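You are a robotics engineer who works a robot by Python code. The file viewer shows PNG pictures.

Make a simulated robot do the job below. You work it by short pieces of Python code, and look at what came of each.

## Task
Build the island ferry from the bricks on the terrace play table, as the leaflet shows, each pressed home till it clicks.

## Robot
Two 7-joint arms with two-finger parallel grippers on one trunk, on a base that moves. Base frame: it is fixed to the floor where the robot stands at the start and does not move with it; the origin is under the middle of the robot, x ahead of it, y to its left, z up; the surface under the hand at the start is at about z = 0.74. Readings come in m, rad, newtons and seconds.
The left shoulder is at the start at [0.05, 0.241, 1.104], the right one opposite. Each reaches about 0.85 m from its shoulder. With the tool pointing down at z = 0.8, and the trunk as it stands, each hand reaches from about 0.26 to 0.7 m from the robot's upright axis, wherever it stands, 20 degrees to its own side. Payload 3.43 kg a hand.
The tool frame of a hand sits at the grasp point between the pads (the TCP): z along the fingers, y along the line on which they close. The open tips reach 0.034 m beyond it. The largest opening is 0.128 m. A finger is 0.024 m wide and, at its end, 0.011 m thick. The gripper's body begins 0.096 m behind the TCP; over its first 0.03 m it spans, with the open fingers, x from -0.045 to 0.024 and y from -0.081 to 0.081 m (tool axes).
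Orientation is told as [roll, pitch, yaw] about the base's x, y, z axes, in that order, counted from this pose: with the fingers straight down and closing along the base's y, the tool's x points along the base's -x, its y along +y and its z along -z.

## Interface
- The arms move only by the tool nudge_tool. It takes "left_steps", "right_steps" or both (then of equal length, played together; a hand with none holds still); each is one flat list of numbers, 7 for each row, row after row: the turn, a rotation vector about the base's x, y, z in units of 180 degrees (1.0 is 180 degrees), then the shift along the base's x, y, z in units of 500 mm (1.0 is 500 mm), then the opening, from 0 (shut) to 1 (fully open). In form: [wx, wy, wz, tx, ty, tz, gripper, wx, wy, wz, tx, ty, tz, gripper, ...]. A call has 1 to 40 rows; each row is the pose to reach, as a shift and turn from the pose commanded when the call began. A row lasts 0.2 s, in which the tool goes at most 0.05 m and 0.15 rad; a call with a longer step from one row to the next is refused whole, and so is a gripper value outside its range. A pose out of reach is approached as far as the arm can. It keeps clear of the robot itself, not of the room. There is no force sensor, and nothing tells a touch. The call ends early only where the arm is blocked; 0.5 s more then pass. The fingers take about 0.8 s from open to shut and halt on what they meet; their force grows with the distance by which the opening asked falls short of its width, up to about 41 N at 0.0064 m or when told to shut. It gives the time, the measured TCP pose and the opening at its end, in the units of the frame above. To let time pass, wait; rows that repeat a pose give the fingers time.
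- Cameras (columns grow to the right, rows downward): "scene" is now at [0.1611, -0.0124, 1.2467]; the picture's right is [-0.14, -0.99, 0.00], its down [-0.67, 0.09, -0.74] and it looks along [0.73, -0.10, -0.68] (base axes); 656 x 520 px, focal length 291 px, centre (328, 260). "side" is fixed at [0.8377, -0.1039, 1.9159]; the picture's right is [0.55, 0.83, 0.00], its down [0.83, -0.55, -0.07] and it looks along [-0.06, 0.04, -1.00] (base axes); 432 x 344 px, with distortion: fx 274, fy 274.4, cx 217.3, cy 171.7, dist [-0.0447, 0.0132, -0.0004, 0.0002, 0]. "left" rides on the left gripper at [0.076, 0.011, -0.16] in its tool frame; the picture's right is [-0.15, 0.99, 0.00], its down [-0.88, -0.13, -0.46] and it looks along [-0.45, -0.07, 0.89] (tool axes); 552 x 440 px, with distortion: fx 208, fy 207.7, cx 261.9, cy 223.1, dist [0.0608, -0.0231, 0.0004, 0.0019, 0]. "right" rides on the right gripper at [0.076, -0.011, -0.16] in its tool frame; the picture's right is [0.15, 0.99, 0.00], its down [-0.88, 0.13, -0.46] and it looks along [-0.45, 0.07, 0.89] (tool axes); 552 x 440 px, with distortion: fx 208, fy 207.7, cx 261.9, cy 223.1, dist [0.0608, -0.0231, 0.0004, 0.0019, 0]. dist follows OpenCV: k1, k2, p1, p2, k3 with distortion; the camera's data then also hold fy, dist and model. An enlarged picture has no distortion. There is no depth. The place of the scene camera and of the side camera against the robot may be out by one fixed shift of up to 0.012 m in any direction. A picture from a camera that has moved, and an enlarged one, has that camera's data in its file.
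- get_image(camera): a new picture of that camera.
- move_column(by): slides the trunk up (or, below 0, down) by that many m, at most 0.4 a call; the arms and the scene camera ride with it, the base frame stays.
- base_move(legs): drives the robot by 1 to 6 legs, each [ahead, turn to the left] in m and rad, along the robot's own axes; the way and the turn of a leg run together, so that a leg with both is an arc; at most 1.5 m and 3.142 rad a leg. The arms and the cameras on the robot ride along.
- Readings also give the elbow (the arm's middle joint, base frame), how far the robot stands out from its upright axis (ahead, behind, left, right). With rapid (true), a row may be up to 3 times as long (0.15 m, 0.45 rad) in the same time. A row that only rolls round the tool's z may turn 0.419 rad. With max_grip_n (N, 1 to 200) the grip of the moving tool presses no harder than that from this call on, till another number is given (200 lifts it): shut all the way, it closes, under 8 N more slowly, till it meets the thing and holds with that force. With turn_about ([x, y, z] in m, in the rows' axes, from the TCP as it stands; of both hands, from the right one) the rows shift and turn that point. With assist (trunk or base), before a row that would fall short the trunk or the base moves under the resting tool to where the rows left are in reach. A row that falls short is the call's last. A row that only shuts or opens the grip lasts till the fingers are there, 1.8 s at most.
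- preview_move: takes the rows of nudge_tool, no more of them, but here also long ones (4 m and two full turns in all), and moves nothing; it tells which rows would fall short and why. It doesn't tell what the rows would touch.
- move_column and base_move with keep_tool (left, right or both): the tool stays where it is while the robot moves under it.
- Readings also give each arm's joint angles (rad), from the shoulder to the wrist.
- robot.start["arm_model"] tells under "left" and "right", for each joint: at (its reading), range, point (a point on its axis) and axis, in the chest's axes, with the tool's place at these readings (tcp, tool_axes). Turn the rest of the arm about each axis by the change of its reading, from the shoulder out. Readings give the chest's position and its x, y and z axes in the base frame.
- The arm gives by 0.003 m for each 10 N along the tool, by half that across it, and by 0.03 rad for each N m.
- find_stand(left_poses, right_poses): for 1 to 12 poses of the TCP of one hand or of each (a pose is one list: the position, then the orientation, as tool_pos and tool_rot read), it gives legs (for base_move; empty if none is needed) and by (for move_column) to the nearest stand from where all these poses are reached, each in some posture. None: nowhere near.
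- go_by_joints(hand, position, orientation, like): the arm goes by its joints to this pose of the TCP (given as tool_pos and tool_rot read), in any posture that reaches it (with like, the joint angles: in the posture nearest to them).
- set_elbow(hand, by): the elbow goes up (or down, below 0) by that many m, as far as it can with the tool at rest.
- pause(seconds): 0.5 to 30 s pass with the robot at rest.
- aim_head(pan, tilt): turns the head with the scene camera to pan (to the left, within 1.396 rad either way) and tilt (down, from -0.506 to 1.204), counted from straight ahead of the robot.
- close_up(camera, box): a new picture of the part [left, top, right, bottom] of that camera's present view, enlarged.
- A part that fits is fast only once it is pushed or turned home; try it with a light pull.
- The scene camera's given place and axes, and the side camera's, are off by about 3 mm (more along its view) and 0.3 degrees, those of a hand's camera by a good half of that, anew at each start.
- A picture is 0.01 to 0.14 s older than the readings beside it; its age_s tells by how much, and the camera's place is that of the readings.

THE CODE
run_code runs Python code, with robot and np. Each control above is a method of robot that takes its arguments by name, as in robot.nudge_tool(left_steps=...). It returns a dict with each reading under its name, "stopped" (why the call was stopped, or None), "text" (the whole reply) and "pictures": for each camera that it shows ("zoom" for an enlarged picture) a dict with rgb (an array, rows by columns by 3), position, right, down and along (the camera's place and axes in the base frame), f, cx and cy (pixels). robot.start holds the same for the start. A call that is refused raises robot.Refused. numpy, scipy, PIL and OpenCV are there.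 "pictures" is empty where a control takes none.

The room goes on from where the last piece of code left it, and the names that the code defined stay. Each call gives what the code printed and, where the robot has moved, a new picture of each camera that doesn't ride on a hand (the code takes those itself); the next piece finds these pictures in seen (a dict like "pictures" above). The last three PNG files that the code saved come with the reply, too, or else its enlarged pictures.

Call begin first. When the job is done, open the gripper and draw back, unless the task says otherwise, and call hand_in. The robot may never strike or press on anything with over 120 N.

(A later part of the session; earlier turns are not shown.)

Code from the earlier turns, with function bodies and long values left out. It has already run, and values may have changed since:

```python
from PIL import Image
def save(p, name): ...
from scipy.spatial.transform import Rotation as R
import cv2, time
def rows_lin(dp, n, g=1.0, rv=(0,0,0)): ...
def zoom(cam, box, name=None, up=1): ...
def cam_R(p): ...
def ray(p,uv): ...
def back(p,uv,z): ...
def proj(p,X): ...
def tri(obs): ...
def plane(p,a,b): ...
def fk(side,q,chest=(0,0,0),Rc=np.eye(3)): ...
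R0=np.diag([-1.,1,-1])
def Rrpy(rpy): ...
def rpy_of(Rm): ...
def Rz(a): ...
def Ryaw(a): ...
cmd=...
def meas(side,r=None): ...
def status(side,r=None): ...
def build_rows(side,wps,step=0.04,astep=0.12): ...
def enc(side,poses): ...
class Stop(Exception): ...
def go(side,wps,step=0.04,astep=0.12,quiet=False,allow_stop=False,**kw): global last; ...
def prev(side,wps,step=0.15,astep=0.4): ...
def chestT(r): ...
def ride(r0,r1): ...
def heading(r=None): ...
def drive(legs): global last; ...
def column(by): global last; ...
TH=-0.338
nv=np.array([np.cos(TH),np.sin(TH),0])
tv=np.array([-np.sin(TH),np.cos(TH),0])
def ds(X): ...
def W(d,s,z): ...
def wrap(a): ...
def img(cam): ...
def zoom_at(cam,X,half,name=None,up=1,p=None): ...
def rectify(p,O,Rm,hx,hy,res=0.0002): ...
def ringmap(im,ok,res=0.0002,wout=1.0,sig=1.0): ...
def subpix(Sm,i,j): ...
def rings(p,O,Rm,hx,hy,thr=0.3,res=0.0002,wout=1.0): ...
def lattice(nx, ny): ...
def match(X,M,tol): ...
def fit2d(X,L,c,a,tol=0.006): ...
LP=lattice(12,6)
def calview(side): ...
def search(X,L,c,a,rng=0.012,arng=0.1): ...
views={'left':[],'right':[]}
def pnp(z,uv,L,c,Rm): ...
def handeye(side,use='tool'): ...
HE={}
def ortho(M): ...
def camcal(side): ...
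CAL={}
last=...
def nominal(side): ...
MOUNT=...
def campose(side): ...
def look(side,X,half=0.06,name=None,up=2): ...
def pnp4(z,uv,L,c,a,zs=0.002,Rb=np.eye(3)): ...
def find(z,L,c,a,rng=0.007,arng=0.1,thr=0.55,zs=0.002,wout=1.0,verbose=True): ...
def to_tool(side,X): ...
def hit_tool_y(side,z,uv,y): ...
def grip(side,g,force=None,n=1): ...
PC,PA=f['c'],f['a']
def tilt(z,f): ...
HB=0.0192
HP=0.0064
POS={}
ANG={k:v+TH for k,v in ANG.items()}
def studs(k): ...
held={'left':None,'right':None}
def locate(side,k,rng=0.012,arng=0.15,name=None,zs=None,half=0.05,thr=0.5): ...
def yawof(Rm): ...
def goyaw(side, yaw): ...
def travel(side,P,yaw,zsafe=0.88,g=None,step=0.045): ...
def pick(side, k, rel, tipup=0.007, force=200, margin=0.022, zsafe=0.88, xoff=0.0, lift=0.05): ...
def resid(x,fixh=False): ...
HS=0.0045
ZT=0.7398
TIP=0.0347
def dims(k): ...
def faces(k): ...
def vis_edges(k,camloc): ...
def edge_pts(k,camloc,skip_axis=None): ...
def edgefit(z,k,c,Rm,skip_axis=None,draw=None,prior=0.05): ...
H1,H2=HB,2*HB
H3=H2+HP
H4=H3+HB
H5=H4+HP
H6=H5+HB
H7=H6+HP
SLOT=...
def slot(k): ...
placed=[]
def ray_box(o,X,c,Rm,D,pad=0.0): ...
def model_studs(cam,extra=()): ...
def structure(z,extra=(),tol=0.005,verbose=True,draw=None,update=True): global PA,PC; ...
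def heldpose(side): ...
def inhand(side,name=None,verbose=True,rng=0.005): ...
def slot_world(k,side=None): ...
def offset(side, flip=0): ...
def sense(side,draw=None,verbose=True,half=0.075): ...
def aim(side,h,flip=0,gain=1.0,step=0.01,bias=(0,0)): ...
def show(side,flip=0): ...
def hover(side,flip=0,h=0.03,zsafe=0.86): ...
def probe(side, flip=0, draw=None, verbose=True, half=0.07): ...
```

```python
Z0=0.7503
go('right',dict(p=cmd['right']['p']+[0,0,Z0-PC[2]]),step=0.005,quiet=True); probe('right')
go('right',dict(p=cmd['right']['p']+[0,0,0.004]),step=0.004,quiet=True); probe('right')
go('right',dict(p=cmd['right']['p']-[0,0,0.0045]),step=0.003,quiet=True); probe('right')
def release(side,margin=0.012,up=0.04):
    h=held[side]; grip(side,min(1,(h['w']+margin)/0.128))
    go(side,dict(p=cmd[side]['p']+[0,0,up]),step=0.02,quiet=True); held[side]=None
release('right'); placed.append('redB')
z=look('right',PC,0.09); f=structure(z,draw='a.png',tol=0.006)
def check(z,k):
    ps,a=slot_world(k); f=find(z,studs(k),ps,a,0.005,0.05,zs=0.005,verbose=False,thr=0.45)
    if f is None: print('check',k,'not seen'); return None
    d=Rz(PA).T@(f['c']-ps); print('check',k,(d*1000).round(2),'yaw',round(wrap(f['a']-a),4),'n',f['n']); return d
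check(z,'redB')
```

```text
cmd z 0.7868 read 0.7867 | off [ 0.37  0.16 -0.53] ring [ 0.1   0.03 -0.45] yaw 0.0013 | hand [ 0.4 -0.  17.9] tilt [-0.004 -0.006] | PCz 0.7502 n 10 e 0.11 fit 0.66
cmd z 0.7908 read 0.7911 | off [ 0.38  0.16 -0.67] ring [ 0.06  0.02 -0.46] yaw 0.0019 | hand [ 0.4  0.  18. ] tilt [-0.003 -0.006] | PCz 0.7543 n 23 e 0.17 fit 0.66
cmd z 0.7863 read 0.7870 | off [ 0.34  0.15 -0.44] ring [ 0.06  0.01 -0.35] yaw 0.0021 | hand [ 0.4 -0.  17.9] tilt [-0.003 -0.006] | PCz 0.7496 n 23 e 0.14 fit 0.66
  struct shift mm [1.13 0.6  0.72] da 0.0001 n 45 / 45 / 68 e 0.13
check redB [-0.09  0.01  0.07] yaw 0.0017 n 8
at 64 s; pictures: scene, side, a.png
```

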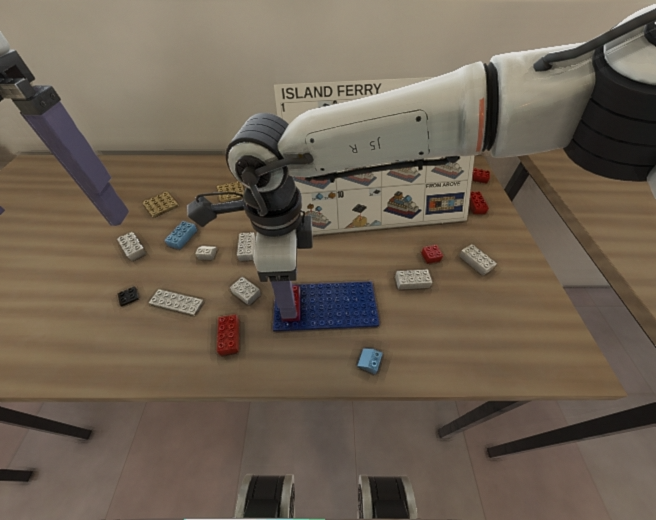

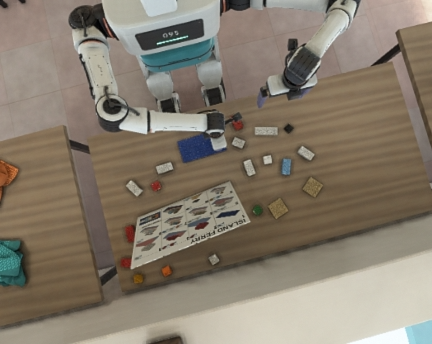

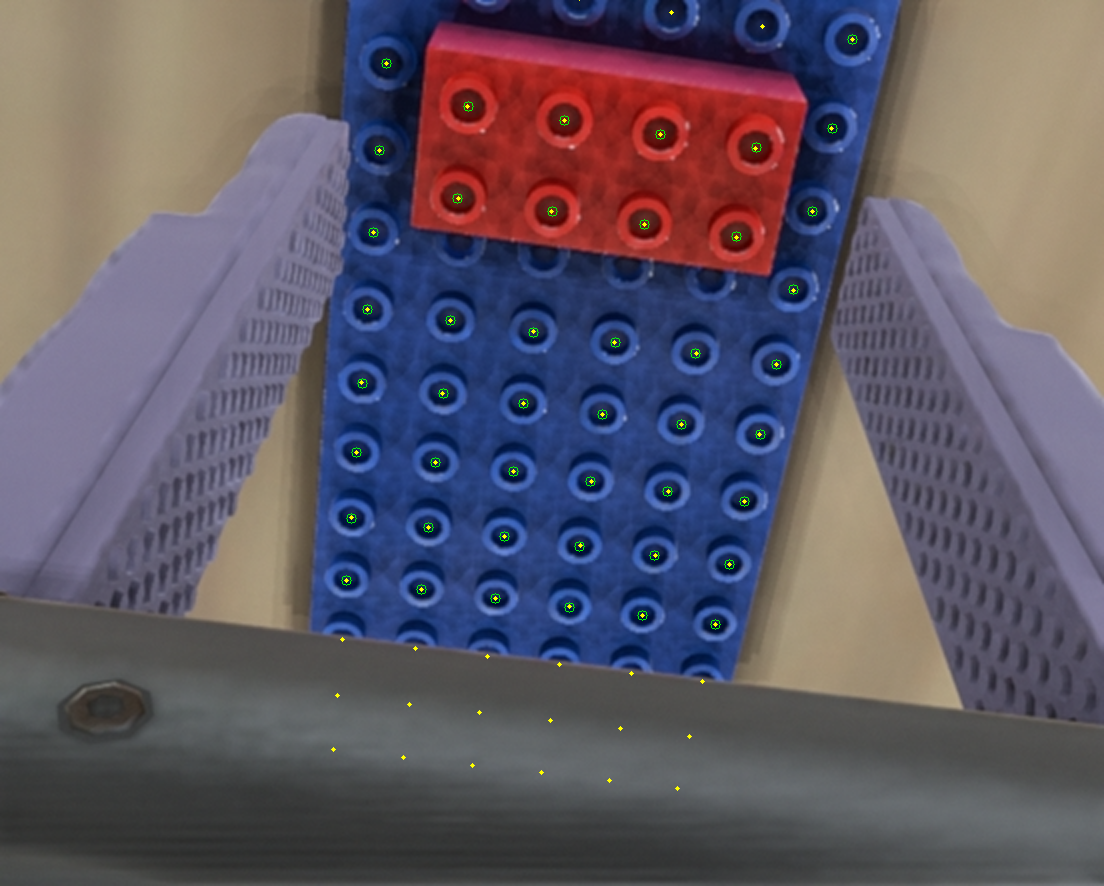

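```python
def park(side,d=None,z=0.95):
    ch=np.array(last['chest position']); hd=heading(); sg=1 if side=='left' else -1
    P=ch+Rz(hd)@np.array([0.36,sg*0.33,0]); P[2]=z
    c=cmd[side]; w=[]
    if c['p'][2]<0.9: w.append(dict(p=[c['p'][0],c['p'][1],0.9],step=0.04))
    w.append(dict(p=P,rv=goyaw(side,hd+sg*0.9))); go(side,w,step=0.045,astep=0.145)
park('right')
views['left']=[]
def calview2(side):
    z=zoom_at(side,PC,0.09); f=structure(z,update=False,tol=0.007)
    views[side].append(dict(z={k:v for k,v in z.items() if k!='rgb'},uv=f['uv'],L=f['L'],tool=meas(side),cmd=(cmd[side]['p'].copy(),cmd[side]['R'].copy())))
P=PC.copy(); P[2]=0.85
travel('left',P,TH,0.95); calview2('left')
for dz,yaw,dd,dsv in [(0.82,0,0,0),(0.90,0,0.0,-0.03),(0.86,0.8,0,0),(0.82,1.57,0,0),(0.88,1.57,-0.02,0.0),(0.84,2.3,-0.01,0),(0.83,3.14,-0.02,0),(0.87,3.14,0,0),(0.84,1.57,0,0)]:
    P=PC+dd*nv+dsv*tv; P[2]=dz
    go('left',dict(p=P,R=Ryaw(TH+yaw)),astep=0.14,quiet=True)
    calview2('left')
HE['left']=handeye('left'); CAL['left']=camcal('left')[:6]
pn,Rn=nominal('left'); x=CAL['left']
pB=pn+Rn@x[:3]; RB=Rn@R.from_rotvec(x[3:]).as_matrix()
print(pn,pB,HE['left'][0],R.from_matrix(RB@HE['left'][1].T).as_rotvec())
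MOUNT['left']=((pB+HE['left'][0])/2, R.concatenate([R.from_matrix(RB),R.from_matrix(HE['left'][1])]).mean().as_matrix())
status('left')
z=look('left',PC,0.09); f=structure(z,draw='a.png',update=False); print(tilt(z,f))
```

```text
right t 66.6 pos [ 0.4619 -0.3447  0.9511] rpy [ 0.    -0.001 -1.249] err mm [ 0.7 -1.1  1.1] mrad [-1. -0. -1.] gap 0.0766 q [ 2.11  1.29 -1.88  2.11 -1.34  1.68 -1.42] stop None
left t 69.3 pos [ 0.6423 -0.0558  0.8501] rpy [ 0.     0.004 -0.337] err mm [-3.5 -1.2  0.1] mrad [1. 4. 1.] gap 0.1281 q [ 1.63  0.23 -1.71  1.61 -1.51  1.44 -1.76] stop None
  struct shift mm [-2.01 -2.5  -2.47] da 0.002 n 67 / 67 / 70 e 0.12
  struct shift mm [-2.46 -1.28 -3.18] da 0.0018 n 61 / 61 / 65 e 0.14
  struct shift mm [-3.15 -1.77 -2.89] da 0.0019 n 64 / 64 / 66 e 0.12
  struct shift mm [-2.38 -1.6  -2.08] da 0.0024 n 61 / 62 / 65 e 0.11
  struct shift mm [-2.56 -2.71 -2.59] da 0.0078 n 59 / 59 / 68 e 0.14
  struct shift mm [-2.48 -2.19 -3.52] da 0.0014 n 59 / 59 / 68 e 0.12
  struct shift mm [-1.24 -2.38 -2.22] da 0.004 n 61 / 61 / 68 e 0.13
  struct shift mm [-1.31 -3.19 -1.21] da 0.0007 n 64 / 64 / 66 e 0.13
  struct shift mm [-1.15 -1.83 -1.78] da 0.0022 n 64 / 64 / 66 e 0.11
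  struct shift mm [-1.38 -3.24 -2.59] da 0.0011 n 59 / 59 / 68 e 0.13
[ 0.6438 -0.0571  0.7478] [-0.0003 -0.001  -1.8602] 0.122 cam in tool [ 0.0752  0.0105 -0.1588]
[ 0.6433 -0.0559  0.7471] [-0.0003 -0.0005 -1.8603] 0.136 cam in tool [ 0.0774  0.0109 -0.1589]
[ 0.6426 -0.0563  0.7474] [-0.0021 -0.0025 -1.8605] 0.106 cam in tool [ 0.077   0.0104 -0.1599]
[ 0.6434 -0.0562  0.7483] [-0.0009 -0.0002 -1.8595] 0.111 cam in tool [ 0.0767  0.0121 -0.1606]
[ 0.6432 -0.0573  0.7478] [ 0.0016 -0.0002 -1.8544] 0.135 cam in tool [ 0.0776  0.0125 -0.161 ]
[ 0.6433 -0.0568  0.7468] [-0.0013  0.     -1.8605] 0.117 cam in tool [ 0.0774  0.0122 -0.1589]
[ 0.6446 -0.057   0.7482] [ 0.0023 -0.0011 -1.8581] 0.121 cam in tool [ 0.0755  0.0119 -0.161 ]
[ 0.6445 -0.0578  0.7491] [ 0.0014 -0.0017 -1.8611] 0.125 cam in tool [ 0.0762  0.0131 -0.1608]
[ 0.6446 -0.0564  0.7486] [ 0.001  -0.0001 -1.8599] 0.112 cam in tool [ 0.0757  0.0113 -0.1606]
[ 0.6444 -0.0578  0.7478] [ 0.0004 -0.0009 -1.8611] 0.132 cam in tool [ 0.0772  0.0107 -0.159 ]
tool cam offset [ 0.0004  0.0008 -0.0002] rot [-0.0027 -0.0003  0.0005] plate [ 0.6448 -0.0558  0.747 ] -1.8608569660497365
[[-0.8  0.2  1.   1.6 -0.6  0.1]
 [ 0.5 -0.   0.3  0.8 -0.7  0.3]
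 [-0.1  0.5 -0.4  0.7  1.2 -1.8]
 [ 0.7 -0.7 -0.1 -0.2 -2.3  0.5]
 [-0.   0.7 -1.1  2.4 -0.2  4. ]
 [-0.4  0.4 -0.2  0.2  2.3  0.7]
 [ 0.5 -0.6 -0.7  0.2 -1.9 -1.4]
 [ 0.3  0.   0.2 -1.4 -3.3 -1.2]
 [-0.8 -0.   0.2  1.6  0.9 -0.9]
 [ 0.1 -0.4  0.9 -1.1 -2.4 -0.4]]
cam offset [-0.0001  0.0004  0.0001] rot [-0.0009  0.0001  0.0008] plate [ 0.644  -0.0566  0.748 ] -1.8602147856214544
[[ 0.4 -0.8 -0.  -0.8 -0.4 -0.6]
 [-0.1  0.4 -0.7 -0.4 -0.6 -0.7]
 [-0.7 -0.  -0.5 -1.7  1.7 -0.9]
 [ 0.1  0.7  0.4  0.9  0.2  0. ]
 [-0.4 -0.1 -0.1  0.3 -1.4  5.1]
 [-0.4  0.5 -1.1  1.4  1.3 -0.9]
 [ 0.4  0.3  0.3 -1.  -1.2  1.4]
 [-0.1 -0.9  1.2 -2.1  0.1 -1.6]
 [ 0.   0.5  0.7 -0.4  0.  -0.3]
 [ 0.7 -0.6 -0.1 -0.  -0.1 -1.5]]
[ 0.0766  0.0116 -0.16  ] [ 0.0762  0.0114 -0.16  ] [ 0.0756  0.0114 -0.159 ] [-0.0001 -0.     -0.0006]
left t 81.8 pos [ 0.6447 -0.0561  0.8407] rpy [-0.004 -0.002  1.229] err mm [-1.1 -1.5  0.7] mrad [ 1. -4. -3.] gap 0.1281 q [ 1.65  0.22 -1.76  1.61 -1.51  1.4  -0.19] stop None
  struct shift mm [-0.29 -0.32 -2.76] da 0.004 n 60 / 60 / 68 e 0.13
[-0.0016 -0.0016 -1.8579]
at 82 s; pictures: scene, side, a.png
```

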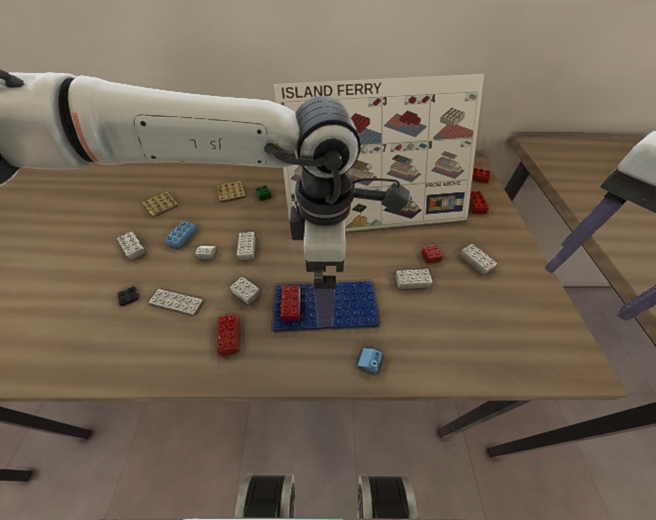

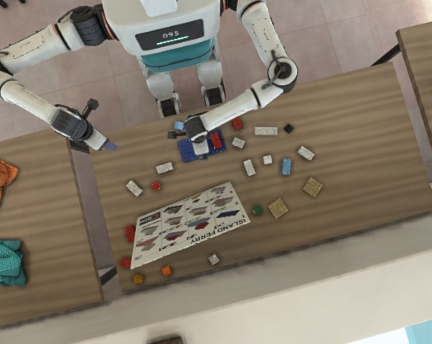

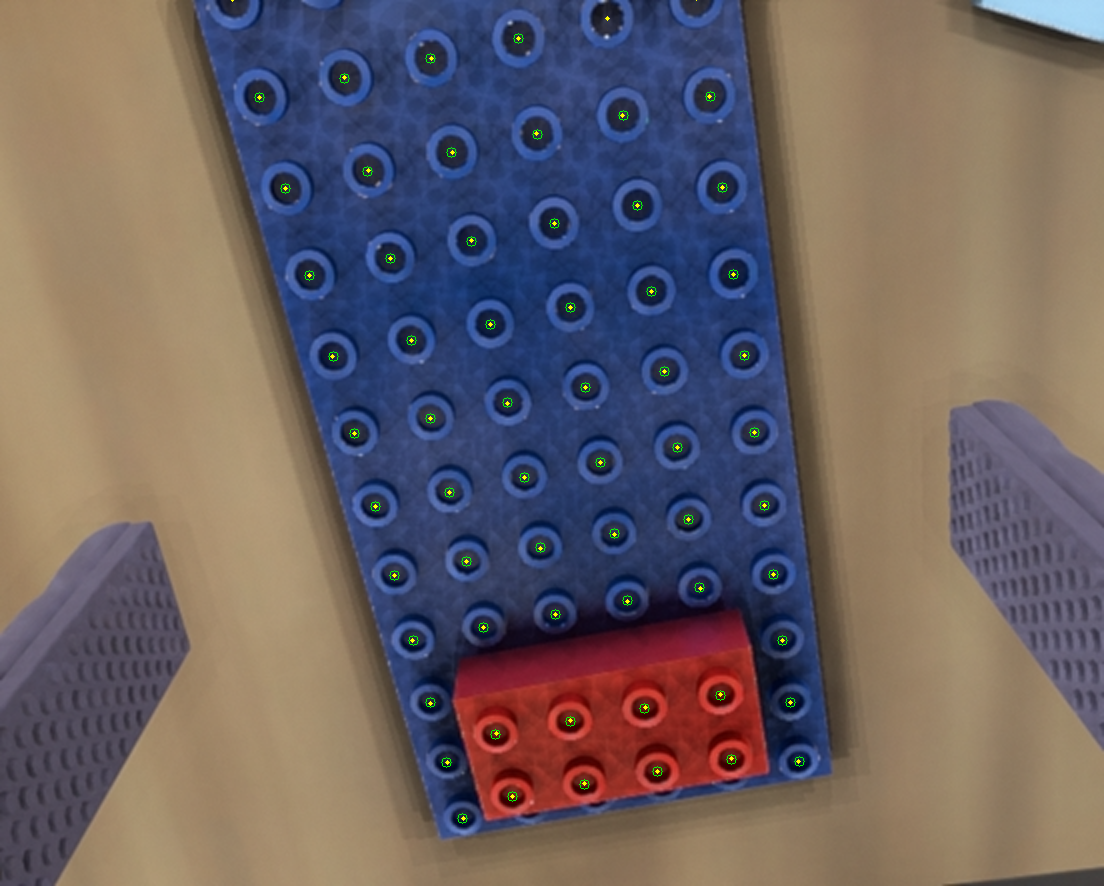

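```python
f=structure(z,verbose=False)
P=PC+[0,0,0.034]
go('left',dict(p=P,R=Ryaw(PA+np.pi),g=0.9),step=0.02)
vals=[]
for h in [0.030,0.028,0.0265,0.025,0.0235,0.022]:
    P[2]=0.7477+h
    go('left',dict(p=P),step=0.01,quiet=True)
    z=look('left',PC,0.08); f=structure(z,verbose=False)
    vals.append(to_tool('left',f['c'])[0][2]); print(h,'stud top in tool',to_tool('left',f['c'])[0]*1000,'reading z',last['left_tool_pos'][2],'cmd z',round(P[2],4))
P[2]=0.83; go('left',dict(p=P),step=0.02)
```

```text
left t 83.3 pos [ 0.6455 -0.0569  0.7827] rpy [0.    0.004 1.283] err mm [-0.  -2.   1.1] mrad [-4.  1. -1.] gap 0.1148 q [ 1.56  0.2  -1.83  1.57 -1.58  1.31 -0.14] stop None
0.03 stud top in tool [-0.0832  0.549  31.1587] reading z 0.7779 cmd z 0.7777
0.028 stud top in tool [-0.1041 -0.4035 29.1721] reading z 0.7766 cmd z 0.7757
0.0265 stud top in tool [-0.0938 -0.3545 27.1912] reading z 0.774 cmd z 0.7742
0.025 stud top in tool [-0.1705 -0.2667 26.5763] reading z 0.7742 cmd z 0.7727
0.0235 stud top in tool [-0.21   -0.2618 26.5665] reading z 0.7741 cmd z 0.7712
0.022 stud top in tool [-0.2201 -0.2385 26.6066] reading z 0.7741 cmd z 0.7697
left t 87.3 pos [ 0.6441 -0.0557  0.8283] rpy [-0.002  0.006  1.283] err mm [-1.4 -0.8 -1.7] mrad [-6. -0. -1.] gap 0.1148 q [ 1.63  0.22 -1.77  1.61 -1.52  1.38 -0.14] stop None
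at 87 s; pictures: scene, side, 264_zoom.png, 266_zoom.png, 268_zoom.png
```

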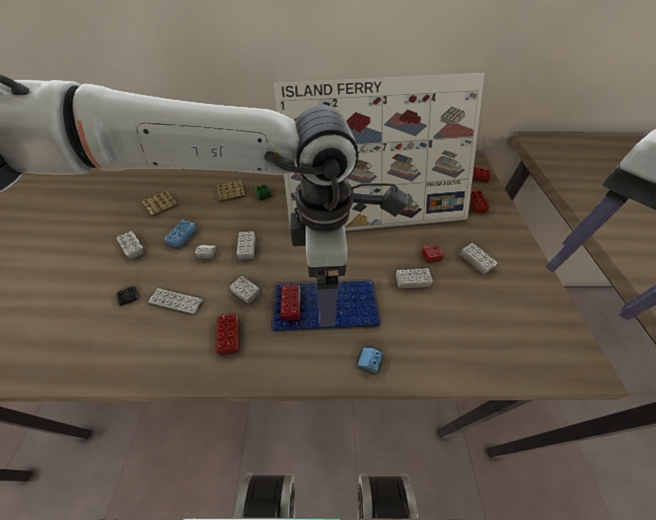

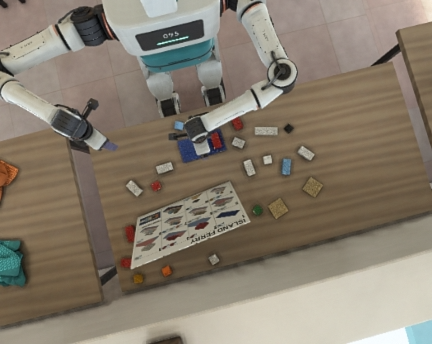

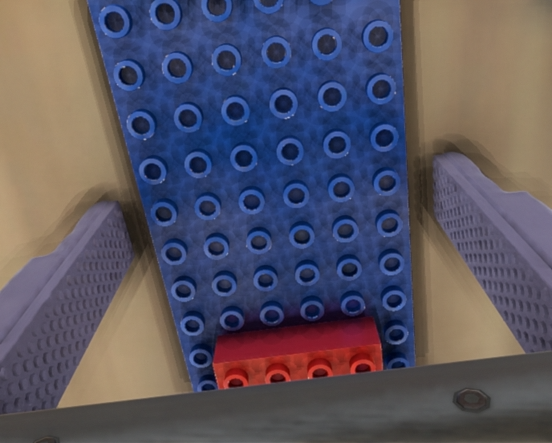

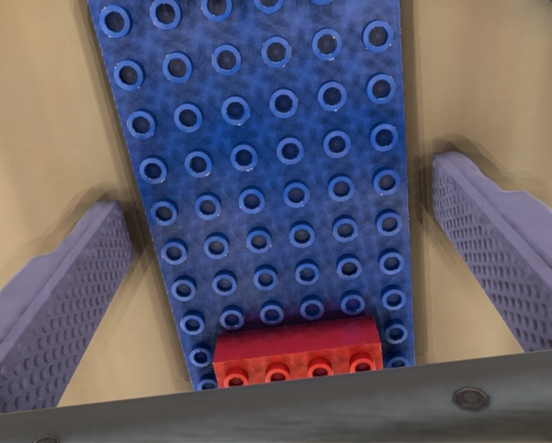

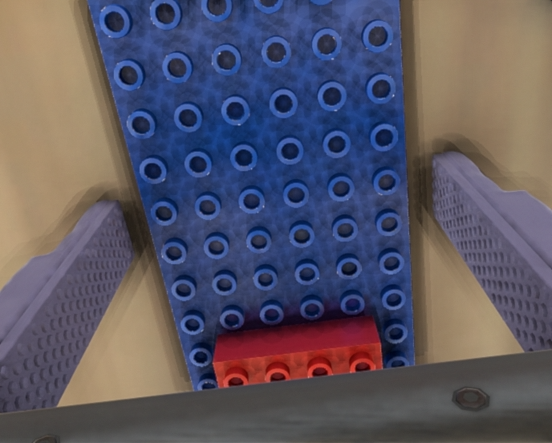

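```python
MOUNT['left']=(MOUNT['left'][0]+np.array([0,0,-0.00285]),MOUNT['left'][1]); PC[2]=Z0
def pick(side,k,rel,tipup=0.007,force=200,margin=0.022,zsafe=0.88,xoff=0.0,lift=0.05):
    D=dims(k); w=D[1] if abs(np.cos(rel))>0.5 else D[0]
    POS[k][2]=ZT+D[2]+HS
    hz=TIP+tipup-D[2]-HS
    def tgt(h): return POS[k]+[0,0,h]+Rz(ANG[k]+rel)@np.array([xoff,0,0])
    travel(side,tgt(0.065),ANG[k]+rel,zsafe,g=min(1,(w+margin)/0.128))
    locate(side,k)
    go(side,dict(p=tgt(TIP+0.004),R=Ryaw(ANG[k]+rel)),step=0.02,quiet=True)
    locate(side,k,0.005,0.06)
    go(side,dict(p=tgt(hz+0.0005),R=Ryaw(ANG[k]+rel)),step=0.01,quiet=True)
    for i in range(3):
        z,f=locate(side,k,0.005,0.06); e=tgt(hz)-cmd[side]['p']
        if np.linalg.norm(e[:2])<0.0008 and abs(e[2])<(0.0008 if tipup>0.003 else 0.0005): break
        go(side,dict(p=cmd[side]['p']+0.8*e,R=Ryaw(ANG[k]+rel)),quiet=True)
    held[side]=dict(k=k,c=to_tool(side,POS[k])[0],a=wrap(ANG[k]-yawof(cmd[side]['R'])),w=w)
    inhand(side)
    grip(side,0.0,force); print('gap',last[side+'_finger_gap'])
    go(side,[dict(p=cmd[side]['p']+[0,0,0.01],step=0.01),dict(p=cmd[side]['p']+[0,0,lift],step=0.025)])
    inhand(side,'c.png')
def bestflip(side,yaw_want):
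    k=held[side]['k']; a=slot_world(k)[1]; D=dims(k)
    opts=[0] if 'slope' in k else ([0,np.pi] if abs(D[0]-D[1])>1e-4 else [0,np.pi/2,np.pi,-np.pi/2])
    return min(opts,key=lambda fl:abs(wrap(a+fl-held[side]['a']-yaw_want)))
def approach(side,flip,away=(0,0),zsafe=0.87,h0=0.03):
    global PC
    PC[2]=Z0; away=np.array(away,float)/1000
    hover(side,flip,h0,zsafe)
    aim(side,h0-0.003,flip,0.9,bias=away); d,da,_=probe(side,flip)
    if np.abs(d[:2]-away).max()>0.0006 or abs(da)>0.008: aim(side,h0-0.004,flip,0.6,bias=away); probe(side,flip)
    aim(side,0.009,flip,0.5,bias=away,step=0.008); probe(side,flip)
    for i in range(5):
        aim(side,0.0068 if i==0 else 0.0062,flip,0.8 if i==0 else 0.55); d,da,ring=probe(side,flip,draw='a.png')
        if np.abs(d[:2]).max()<0.0004 and abs(da)<0.006: break
def press(side,flip,maxcomp=0.017,step=0.002,useread=False):
    global PC
    z0=PC[2]; d,da=offset(side,flip); clicked=False; hs=[]
    go(side,dict(p=cmd[side]['p']-[0,0,max(0.001,d[2]-0.0032)]),step=0.0015,quiet=True); d,da,ring=probe(side,flip)
    while True:
        comp=z0-PC[2]; hgt=(d[2]+ring[2])/2
        if hgt<0.0008: clicked=True; break
        if comp>0.0035 and hgt>0.0039: print('rides on the studs'); break
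        if comp>maxcomp: break
        go(side,dict(p=cmd[side]['p']-[0,0,step]),quiet=True); PC[2]-=step*0.8
        d,da,ring=probe(side,flip,draw='a.png')
    print('clicked',clicked,'comp mm',round(comp*1000,1))
    if clicked:
        go(side,dict(p=cmd[side]['p']-[0,0,0.001]),quiet=True); PC[2]-=0.001
    go(side,dict(p=cmd[side]['p']+[0,0,z0-PC[2]-0.0005]),step=0.005,quiet=True); PC[2]=z0-0.0005; probe(side,flip)
    return clicked
def finish(side,margin=0.012,up=0.04):
    k=held[side]['k']; release(side,margin,up)
    z=look(side,slot_world(k)[0],0.08); f=structure(z,[(slot_world(k)[0],Rz(slot_world(k)[1]),dims(k))],tol=0.006); d=check(z,k); placed.append(k)
    structure(z,draw='a.png',update=False,verbose=False); return d
pick('left','redA',np.pi/2)
fl=bestflip('left',PA+np.pi); approach('left',fl,away=(0.8,0))
```

```text
left t 89.5 pos [0.636  0.1252 0.8297] rpy [0.004 0.002 1.402] err mm [-0.5 -0.4  1.2] mrad [-1.  4. -1.] gap 0.086 q [ 1.67  0.81 -1.83  2.15 -1.61  1.37 -0.06] stop None
  found [0.644  0.1255 0.7623] ds [0.566 0.332] a -0.1566 n 8 / 8 rms px 0.11 minsc 0.84
  found [0.644  0.1257 0.7621] ds [0.5659 0.3321] a -0.1526 n 8 / 8 rms px 0.1 minsc 0.85
  found [0.6442 0.126  0.7628] ds [0.566  0.3325] a -0.1566 n 8 / 8 rms px 0.1 minsc 0.87
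  in hand mm [-0.22 -0.12 17.06] ring [-0.4  -0.16 17.73] a -1.5773 -1.5757 n 8 tilt(tool x,y) [0.01  0.003] fit 0.3 0.68
gap 0.0625
left t 93.7 pos [0.6432 0.1254 0.8309] rpy [0.002 0.001 1.419] err mm [-0.8 -0.3  0.3] mrad [-1.  2.  1.] gap 0.0625 q [ 1.68  0.82 -1.84  2.13 -1.6   1.37 -0.07] stop None
  in hand mm [-0.62 -0.05 18.21] ring [-0.4  -0.03 17.86] a -1.5758 -1.5742 n 8 tilt(tool x,y) [0.007 0.005] fit 0.16 0.83
left t 95.6 pos [ 0.6539 -0.0265  0.818 ] rpy [0.001 0.001 1.286] err mm [-0.8 -1.8  0.3] mrad [-1.  1. -0.] gap 0.0625 q [ 1.62  0.32 -1.79  1.68 -1.55  1.36 -0.15] stop None
  in hand mm [-0.48 -0.03 17.8 ] ring [-0.41 -0.05 17.86] a -1.5762 -1.5725 n 8 tilt(tool x,y) [0.    0.007] fit 0.47 0.58
  struct shift mm [-0.98 -0.02  1.04] da -0.0016 n 23 / 23 / 50 e 0.12
   offset mm [-0.17  1.02 29.38] yaw 0.0012 t 95.6
cmd z 0.8153 read 0.8143 | off [ 0.51 -0.21 27.04] ring [ 0.5  -0.41 27.02] yaw -0.0000 | hand [-0.5 -0.1 17.9] tilt [-0.004 -0.01 ] | PCz 0.7512 n 21 e 0.11 fit 0.75
cmd z 0.7973 read 0.7976 | off [ 0.55 -0.26  9.67] ring [ 0.55 -0.56  9.74] yaw -0.0022 | hand [-0.6 -0.1 18.1] tilt [-0.005 -0.014] | PCz 0.7504 n 27 e 0.18 fit 0.71
cmd z 0.7944 read 0.7956 | off [-0.49 -0.11  6.57] ring [-0.47 -0.33  6.59] yaw -0.0003 | hand [-0.5 -0.1 17.8] tilt [-0.003 -0.01 ] | PCz 0.7508 n 26 e 0.16 fit 0.67
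cmd z 0.7941 read 0.7955 | off [-0.54 -0.    6.29] ring [-0.51 -0.26  6.37] yaw -0.0013 | hand [-0.5 -0.1 18. ] tilt [-0.004 -0.012] | PCz 0.7506 n 26 e 0.17 fit 0.70
cmd z 0.7940 read 0.7937 | off [ 0.58 -1.17  6.35] ring [ 0.61 -1.43  6.4 ] yaw -0.0013 | hand [-0.5 -0.1 17.9] tilt [-0.004 -0.012] | PCz 0.7506 n 27 e 0.18 fit 0.68
cmd z 0.7938 read 0.7949 | off [-0.53 -0.02  6.22] ring [-0.5  -0.28  6.29] yaw -0.0011 | hand [-0.5 -0.1 18. ] tilt [-0.004 -0.012] | PCz 0.7504 n 26 e 0.16 fit 0.70
cmd z 0.7938 read 0.7929 | off [ 0.46 -0.09  6.27] ring [ 0.5  -0.35  6.33] yaw -0.0017 | hand [-0.5 -0.1 17.9] tilt [-0.003 -0.012] | PCz 0.7504 n 27 e 0.16 fit 0.68
at 100 s; pictures: scene, side, c.png, a.png
```

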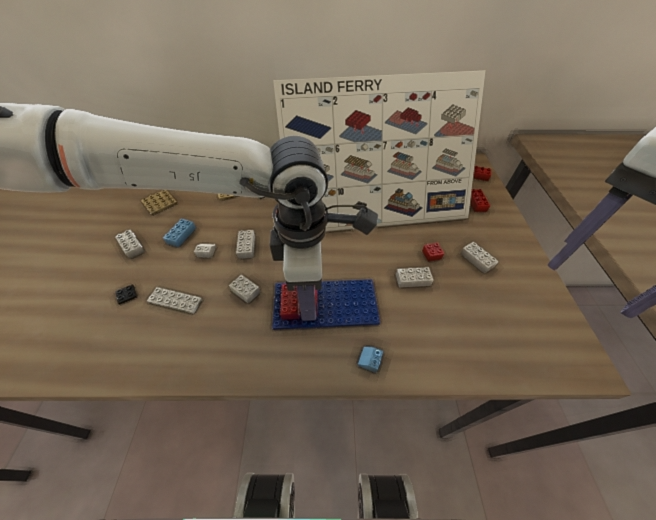

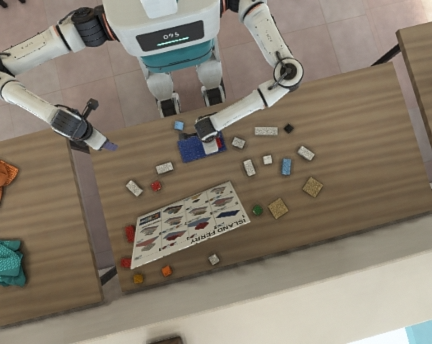

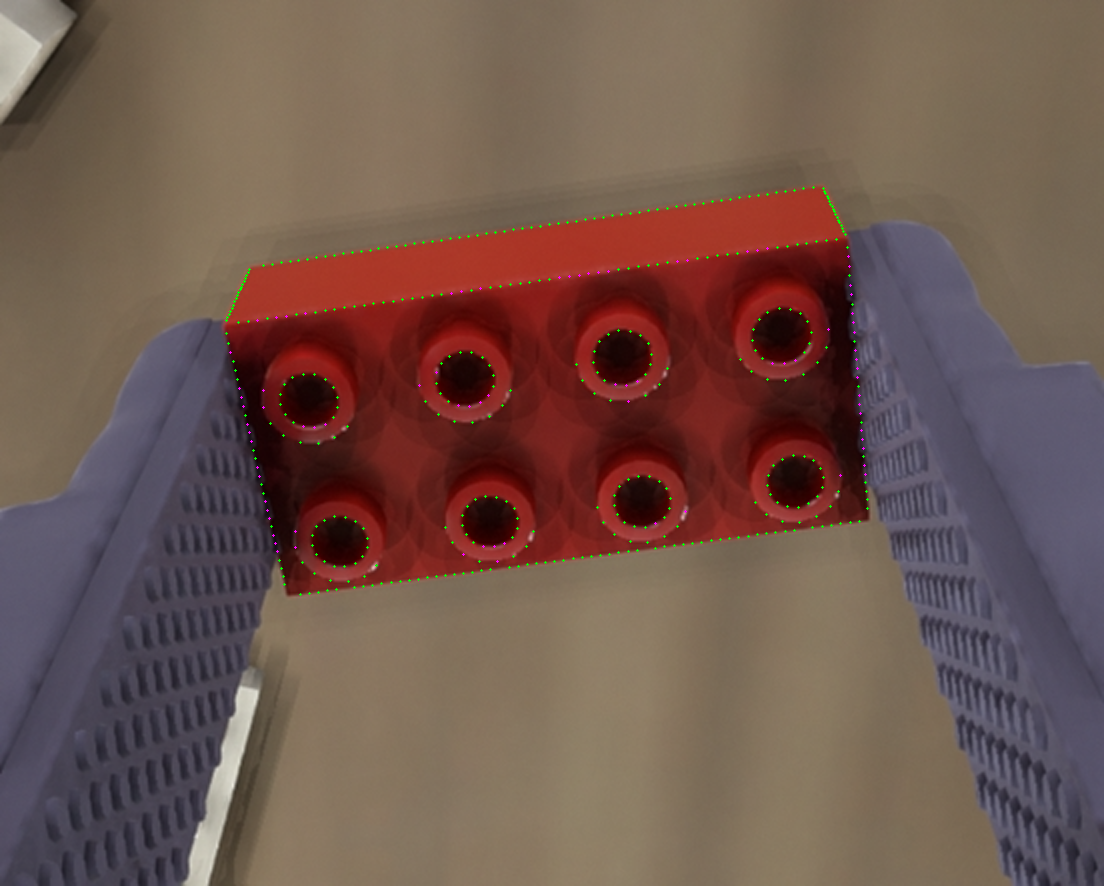

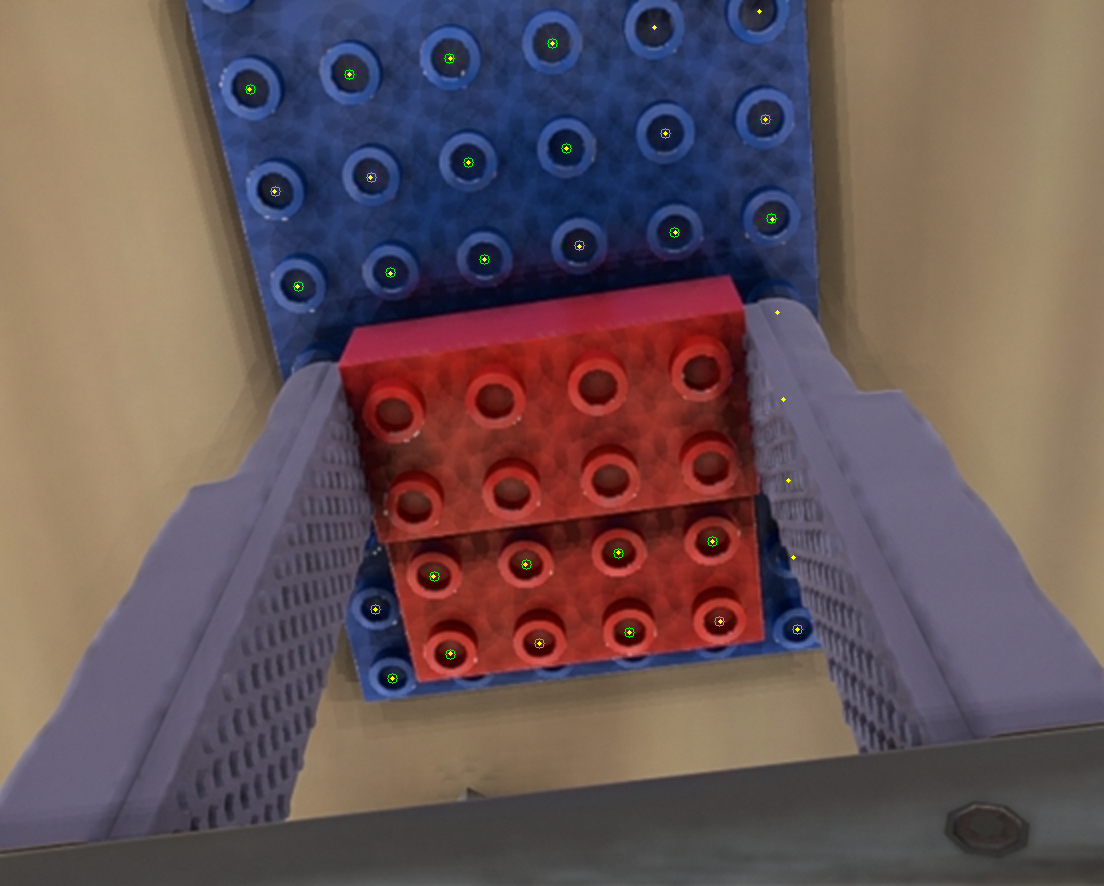

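```python
def approach(side,flip,away=(0,0),zsafe=0.87,h0=0.03):
    global PC
    PC[2]=Z0; away=np.array(away,float)/1000
    hover(side,flip,h0,zsafe)
    aim(side,h0-0.003,flip,0.9,bias=away); d,da,_=probe(side,flip)
    if np.abs(d[:2]-away).max()>0.0007 or abs(da)>0.008: aim(side,h0-0.004,flip,0.6,bias=away); probe(side,flip)
    aim(side,0.009,flip,0.5,bias=away,step=0.008); probe(side,flip)
    for i in range(4):
        aim(side,0.0068 if i==0 else 0.0062,flip,0.6 if i==0 else 0.55,bias=away*0.3); d,da,ring=probe(side,flip,draw='a.png')
        if np.abs(d[:2]).max()<0.00065 and abs(da)<0.007: break
ok=press('left',fl)
if ok: finish('left')
zoom_at('scene',PC+[0,0,0.01],0.06,'b.png',1.5)
```

```text
cmd z 0.7907 read 0.7911 | off [-0.16  0.19  3.12] ring [-0.1  -0.03  3.06] yaw -0.0028 | hand [-0.5 -0.1 17.9] tilt [-0.001 -0.01 ] | PCz 0.7506 n 27 e 0.16 fit 0.70
cmd z 0.7887 read 0.7910 | off [-0.16  0.21  3.04] ring [-0.11 -0.02  2.96] yaw -0.0029 | hand [-0.5 -0.  17.8] tilt [-0.    -0.011] | PCz 0.7487 n 27 e 0.16 fit 0.68
cmd z 0.7867 read 0.7908 | off [-0.18  0.24  2.84] ring [-0.11 -0.02  2.8 ] yaw -0.0031 | hand [-0.5 -0.1 17.9] tilt [-0.001 -0.012] | PCz 0.7468 n 27 e 0.18 fit 0.72
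cmd z 0.7847 read 0.7906 | off [-0.17  0.23  2.67] ring [-0.1  -0.03  2.64] yaw -0.0030 | hand [-0.5 -0.  17.9] tilt [-0.001 -0.012] | PCz 0.7450 n 27 e 0.17 fit 0.70
cmd z 0.7827 read 0.7900 | off [-0.18  0.26  2.46] ring [-0.09 -0.01  2.43] yaw -0.0039 | hand [-0.5 -0.  17.9] tilt [-0.    -0.013] | PCz 0.7432 n 27 e 0.17 fit 0.71
cmd z 0.7807 read 0.7898 | off [-0.14  0.25  2.53] ring [-0.05 -0.02  2.48] yaw -0.0035 | hand [-0.4 -0.  17.8] tilt [ 0.001 -0.012] | PCz 0.7412 n 27 e 0.17 fit 0.71
cmd z 0.7787 read 0.7868 | off [-0.24  0.29 -0.38] ring [-0.06  0.01 -0.42] yaw -0.0042 | hand [-0.4 -0.  17.8] tilt [ 0.005 -0.013] | PCz 0.7421 n 26 e 0.17 fit 0.76
clicked True comp mm 8.3
cmd z 0.7865 read 0.7868 | off [-0.24  0.28 -0.36] ring [-0.06  0.02 -0.4 ] yaw -0.0044 | hand [-0.4 -0.1 17.8] tilt [ 0.004 -0.012] | PCz 0.7499 n 26 e 0.15 fit 0.77
  struct shift mm [ 0.72 -0.18 -0.27] da -0.001 n 35 / 35 / 60 e 0.15
check redA [ 0.13  0.01 -0.01] yaw -0.0001 n 8
at 106 s; pictures: scene, side, a.png, b.png
```

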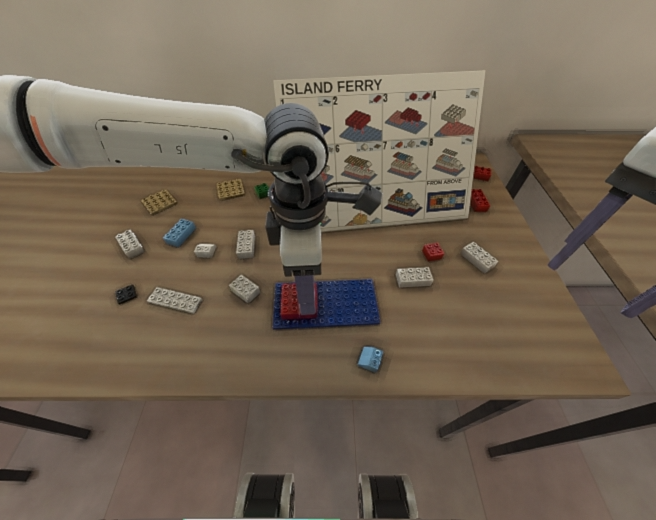

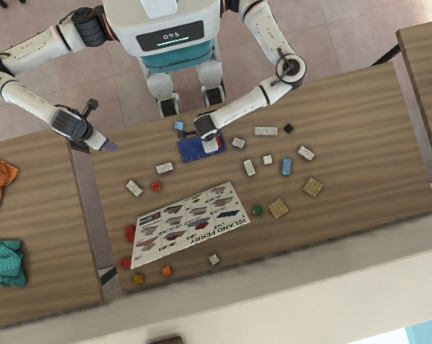

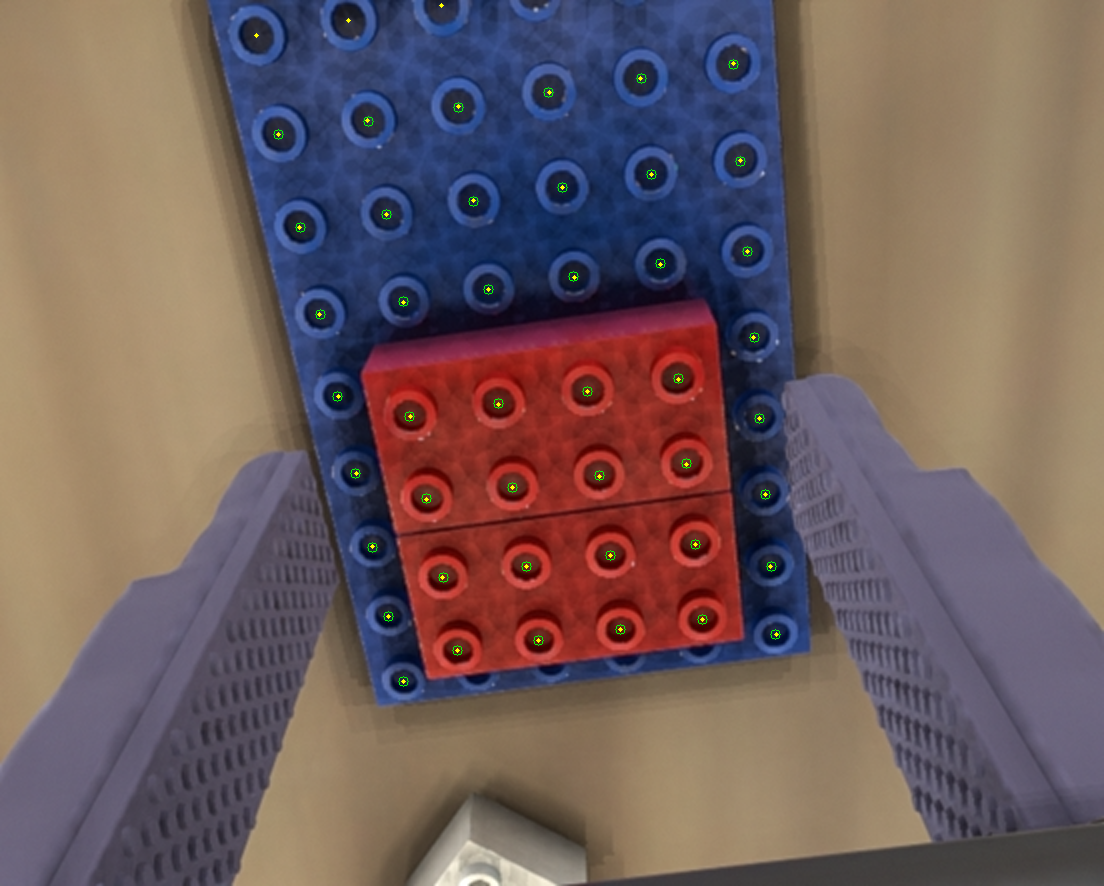

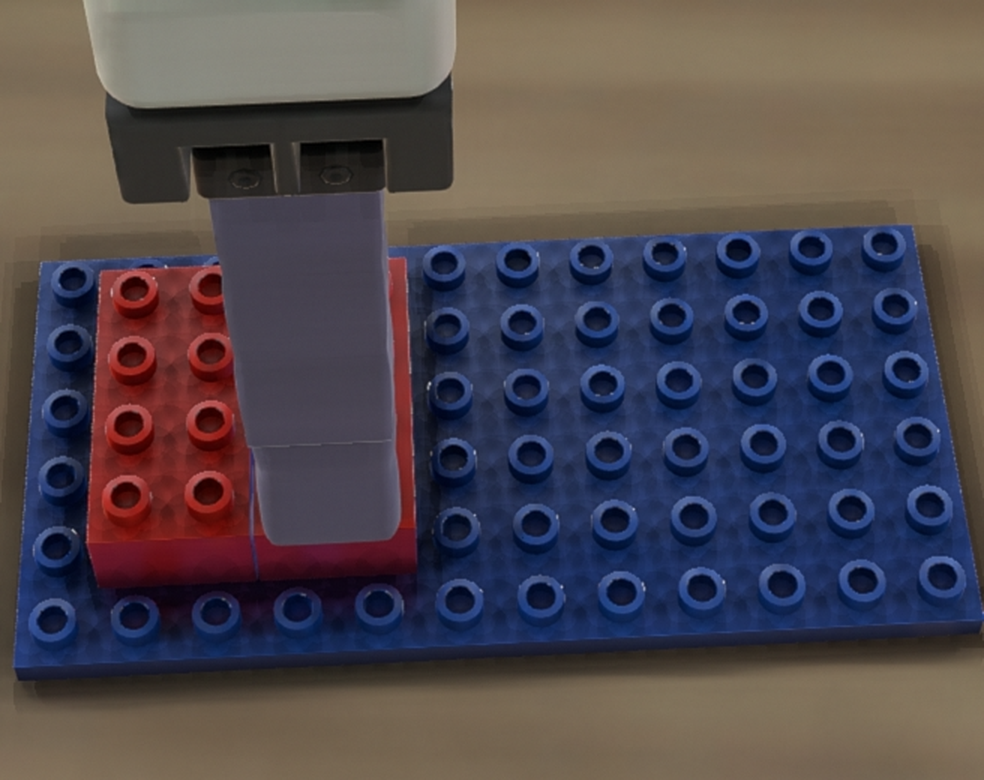

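```python
park('left')
C=img('scene')
print('feet',ds(back(C,[(440,433),(490,452),(90,434),(30,476)],0.0)))
print('table edge',ds(back(C,[(10,400),(330,399),(625,396),(489,160)],0.74)))
print('next table',ds(back(C,[(510,136),(650,345)],0.74)))
def Rtp(yaw,pitch,roll=0): return Rz(yaw)@R.from_euler('y',-pitch).as_matrix()@R.from_euler('x',roll).as_matrix()@R0
wp=[dict(p=W(0.70,-0.30,0.95),R=Rtp(TH-0.2,0.5)),dict(p=W(0.88,-0.36,0.92),R=Rtp(TH+0.3,0.9))]
prev('right',wp)
```

```text
left t 108.0 pos [0.6826 0.2736 0.9504] rpy [-0.004  0.004  0.552] err mm [-3.4 -2.9  0.4] mrad [-6.  1.  0.] gap 0.0755 q [ 1.86  1.31 -1.61  2.13 -1.37  1.73 -1.4 ] stop None
feet [[ 0.5084 -0.2542  0.    ]
 [ 0.4481 -0.4174  0.    ]
 [ 0.5178  1.0326  0.    ]
 [ 0.3952  1.1755  0.    ]]
table edge [[ 0.4621  0.6586  0.74  ]
 [ 0.4586  0.1553  0.74  ]
 [ 0.4584 -0.3123  0.74  ]
 [ 1.1146 -0.3286  0.74  ]]
next table [[ 1.2515 -0.4463  0.74  ]
 [ 0.5413 -0.4103  0.74  ]]
right hand would fall short: row 5 (row 5: joint 7 at its end (1 is at the shoulder); short by 0.09 m and 0.297 rad; another posture of the arm reaches the last pose; with assist the robot looks for a place from which the rows are in reach)
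at 108 s; pictures: scene, side
```

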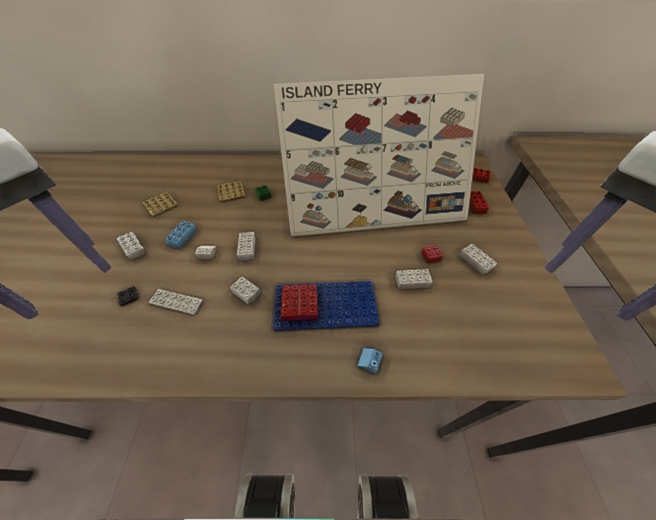

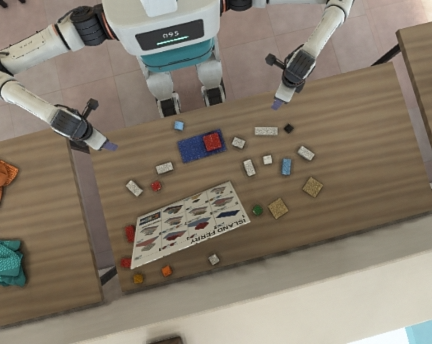

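```python
def lean(phi,ang):  # fingers swing toward heading phi
    return R.from_rotvec(np.cross([0,0,-1.],[np.cos(phi),np.sin(phi),0])*ang).as_matrix()
def RB_(x,y,z): 
    ch=np.array(last['chest position']); P=ch+Rz(heading())@np.array([x,y,0]); P[2]=z; return P
hd=heading()
wp=[dict(p=RB_(0.30,0.40,0.93),rv=[0,0,3.4]),dict(p=RB_(0.27,0.33,0.93),R=lean(hd-2.0,0.55)@Ryaw(hd+4.3))]
prev('left',wp[:1]); 
go('left',wp[0],astep=0.145); prev('left',wp[1:])
```

```text
left hand would fall short: row 9 (row 9: joint 7 at its end (1 is at the shoulder); short by 0.003 m and 1.484 rad; another posture of the arm reaches the last pose; with assist the robot looks for a place from which the rows are in reach)
left t 113.6 pos [0.6545 0.3609 0.9282] rpy [ 0.004  0.002 -2.328] err mm [ 0.3 -0.3 -1.8] mrad [-1. -4.  3.] gap 0.0755 q [ 1.69  1.64 -1.46  2.24 -1.44  1.75  1.77] stop None
every row is in reach
at 114 s; pictures: scene, side
```

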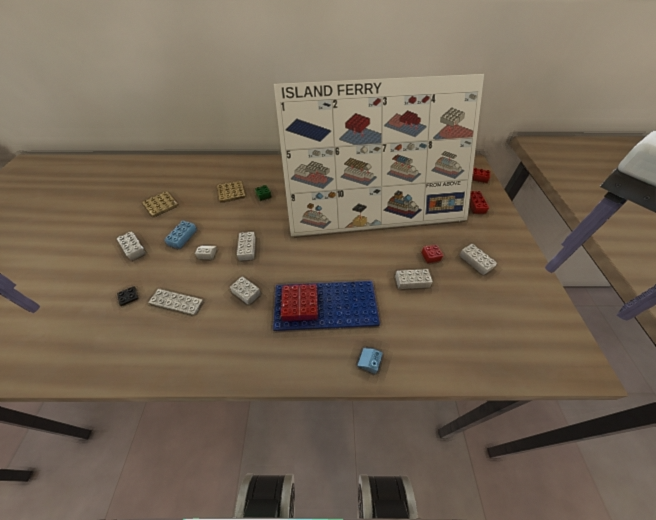

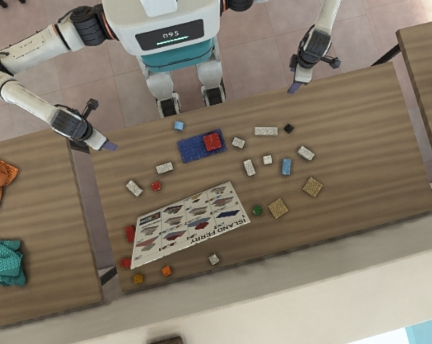

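```python
go('left',dict(p=RB_(0.27,0.33,0.93),R=lean(hd-2.0,0.55)@Ryaw(hd+4.3),g=1.0))
B1=img('left'); Image.fromarray(B1['rgb']).resize((1104,880),Image.LANCZOS).save('a.png')
wp=dict(p=RB_(0.15,0.36,0.90),R=lean(hd-1.7,0.55)@Ryaw(hd+4.6))
r=prev('left',wp)
if 'every row' in r['text']:
    go('left',wp); B2=img('left'); Image.fromarray(B2['rgb']).resize((1104,880),Image.LANCZOS).save('b.png')
```

```text
left t 114.9 pos [0.6005 0.3061 0.9279] rpy [-0.007 -0.553 -2.33 ] err mm [-1.5  0.2 -2.1] mrad [-4.  0.  0.] gap 0.1281 q [ 1.6   1.66 -1.52  2.1  -0.98  1.62  1.63] stop None
every row is in reach
left t 116.4 pos [0.4998 0.3733 0.8977] rpy [-0.012 -0.546 -2.029] err mm [ 0.4 -1.8 -2.3] mrad [ 4. -0. -1.] gap 0.1281 q [ 1.62  2.27 -1.62  2.38 -1.05  1.6   1.58] stop None
at 116 s; pictures: scene, side, a.png, b.png
```

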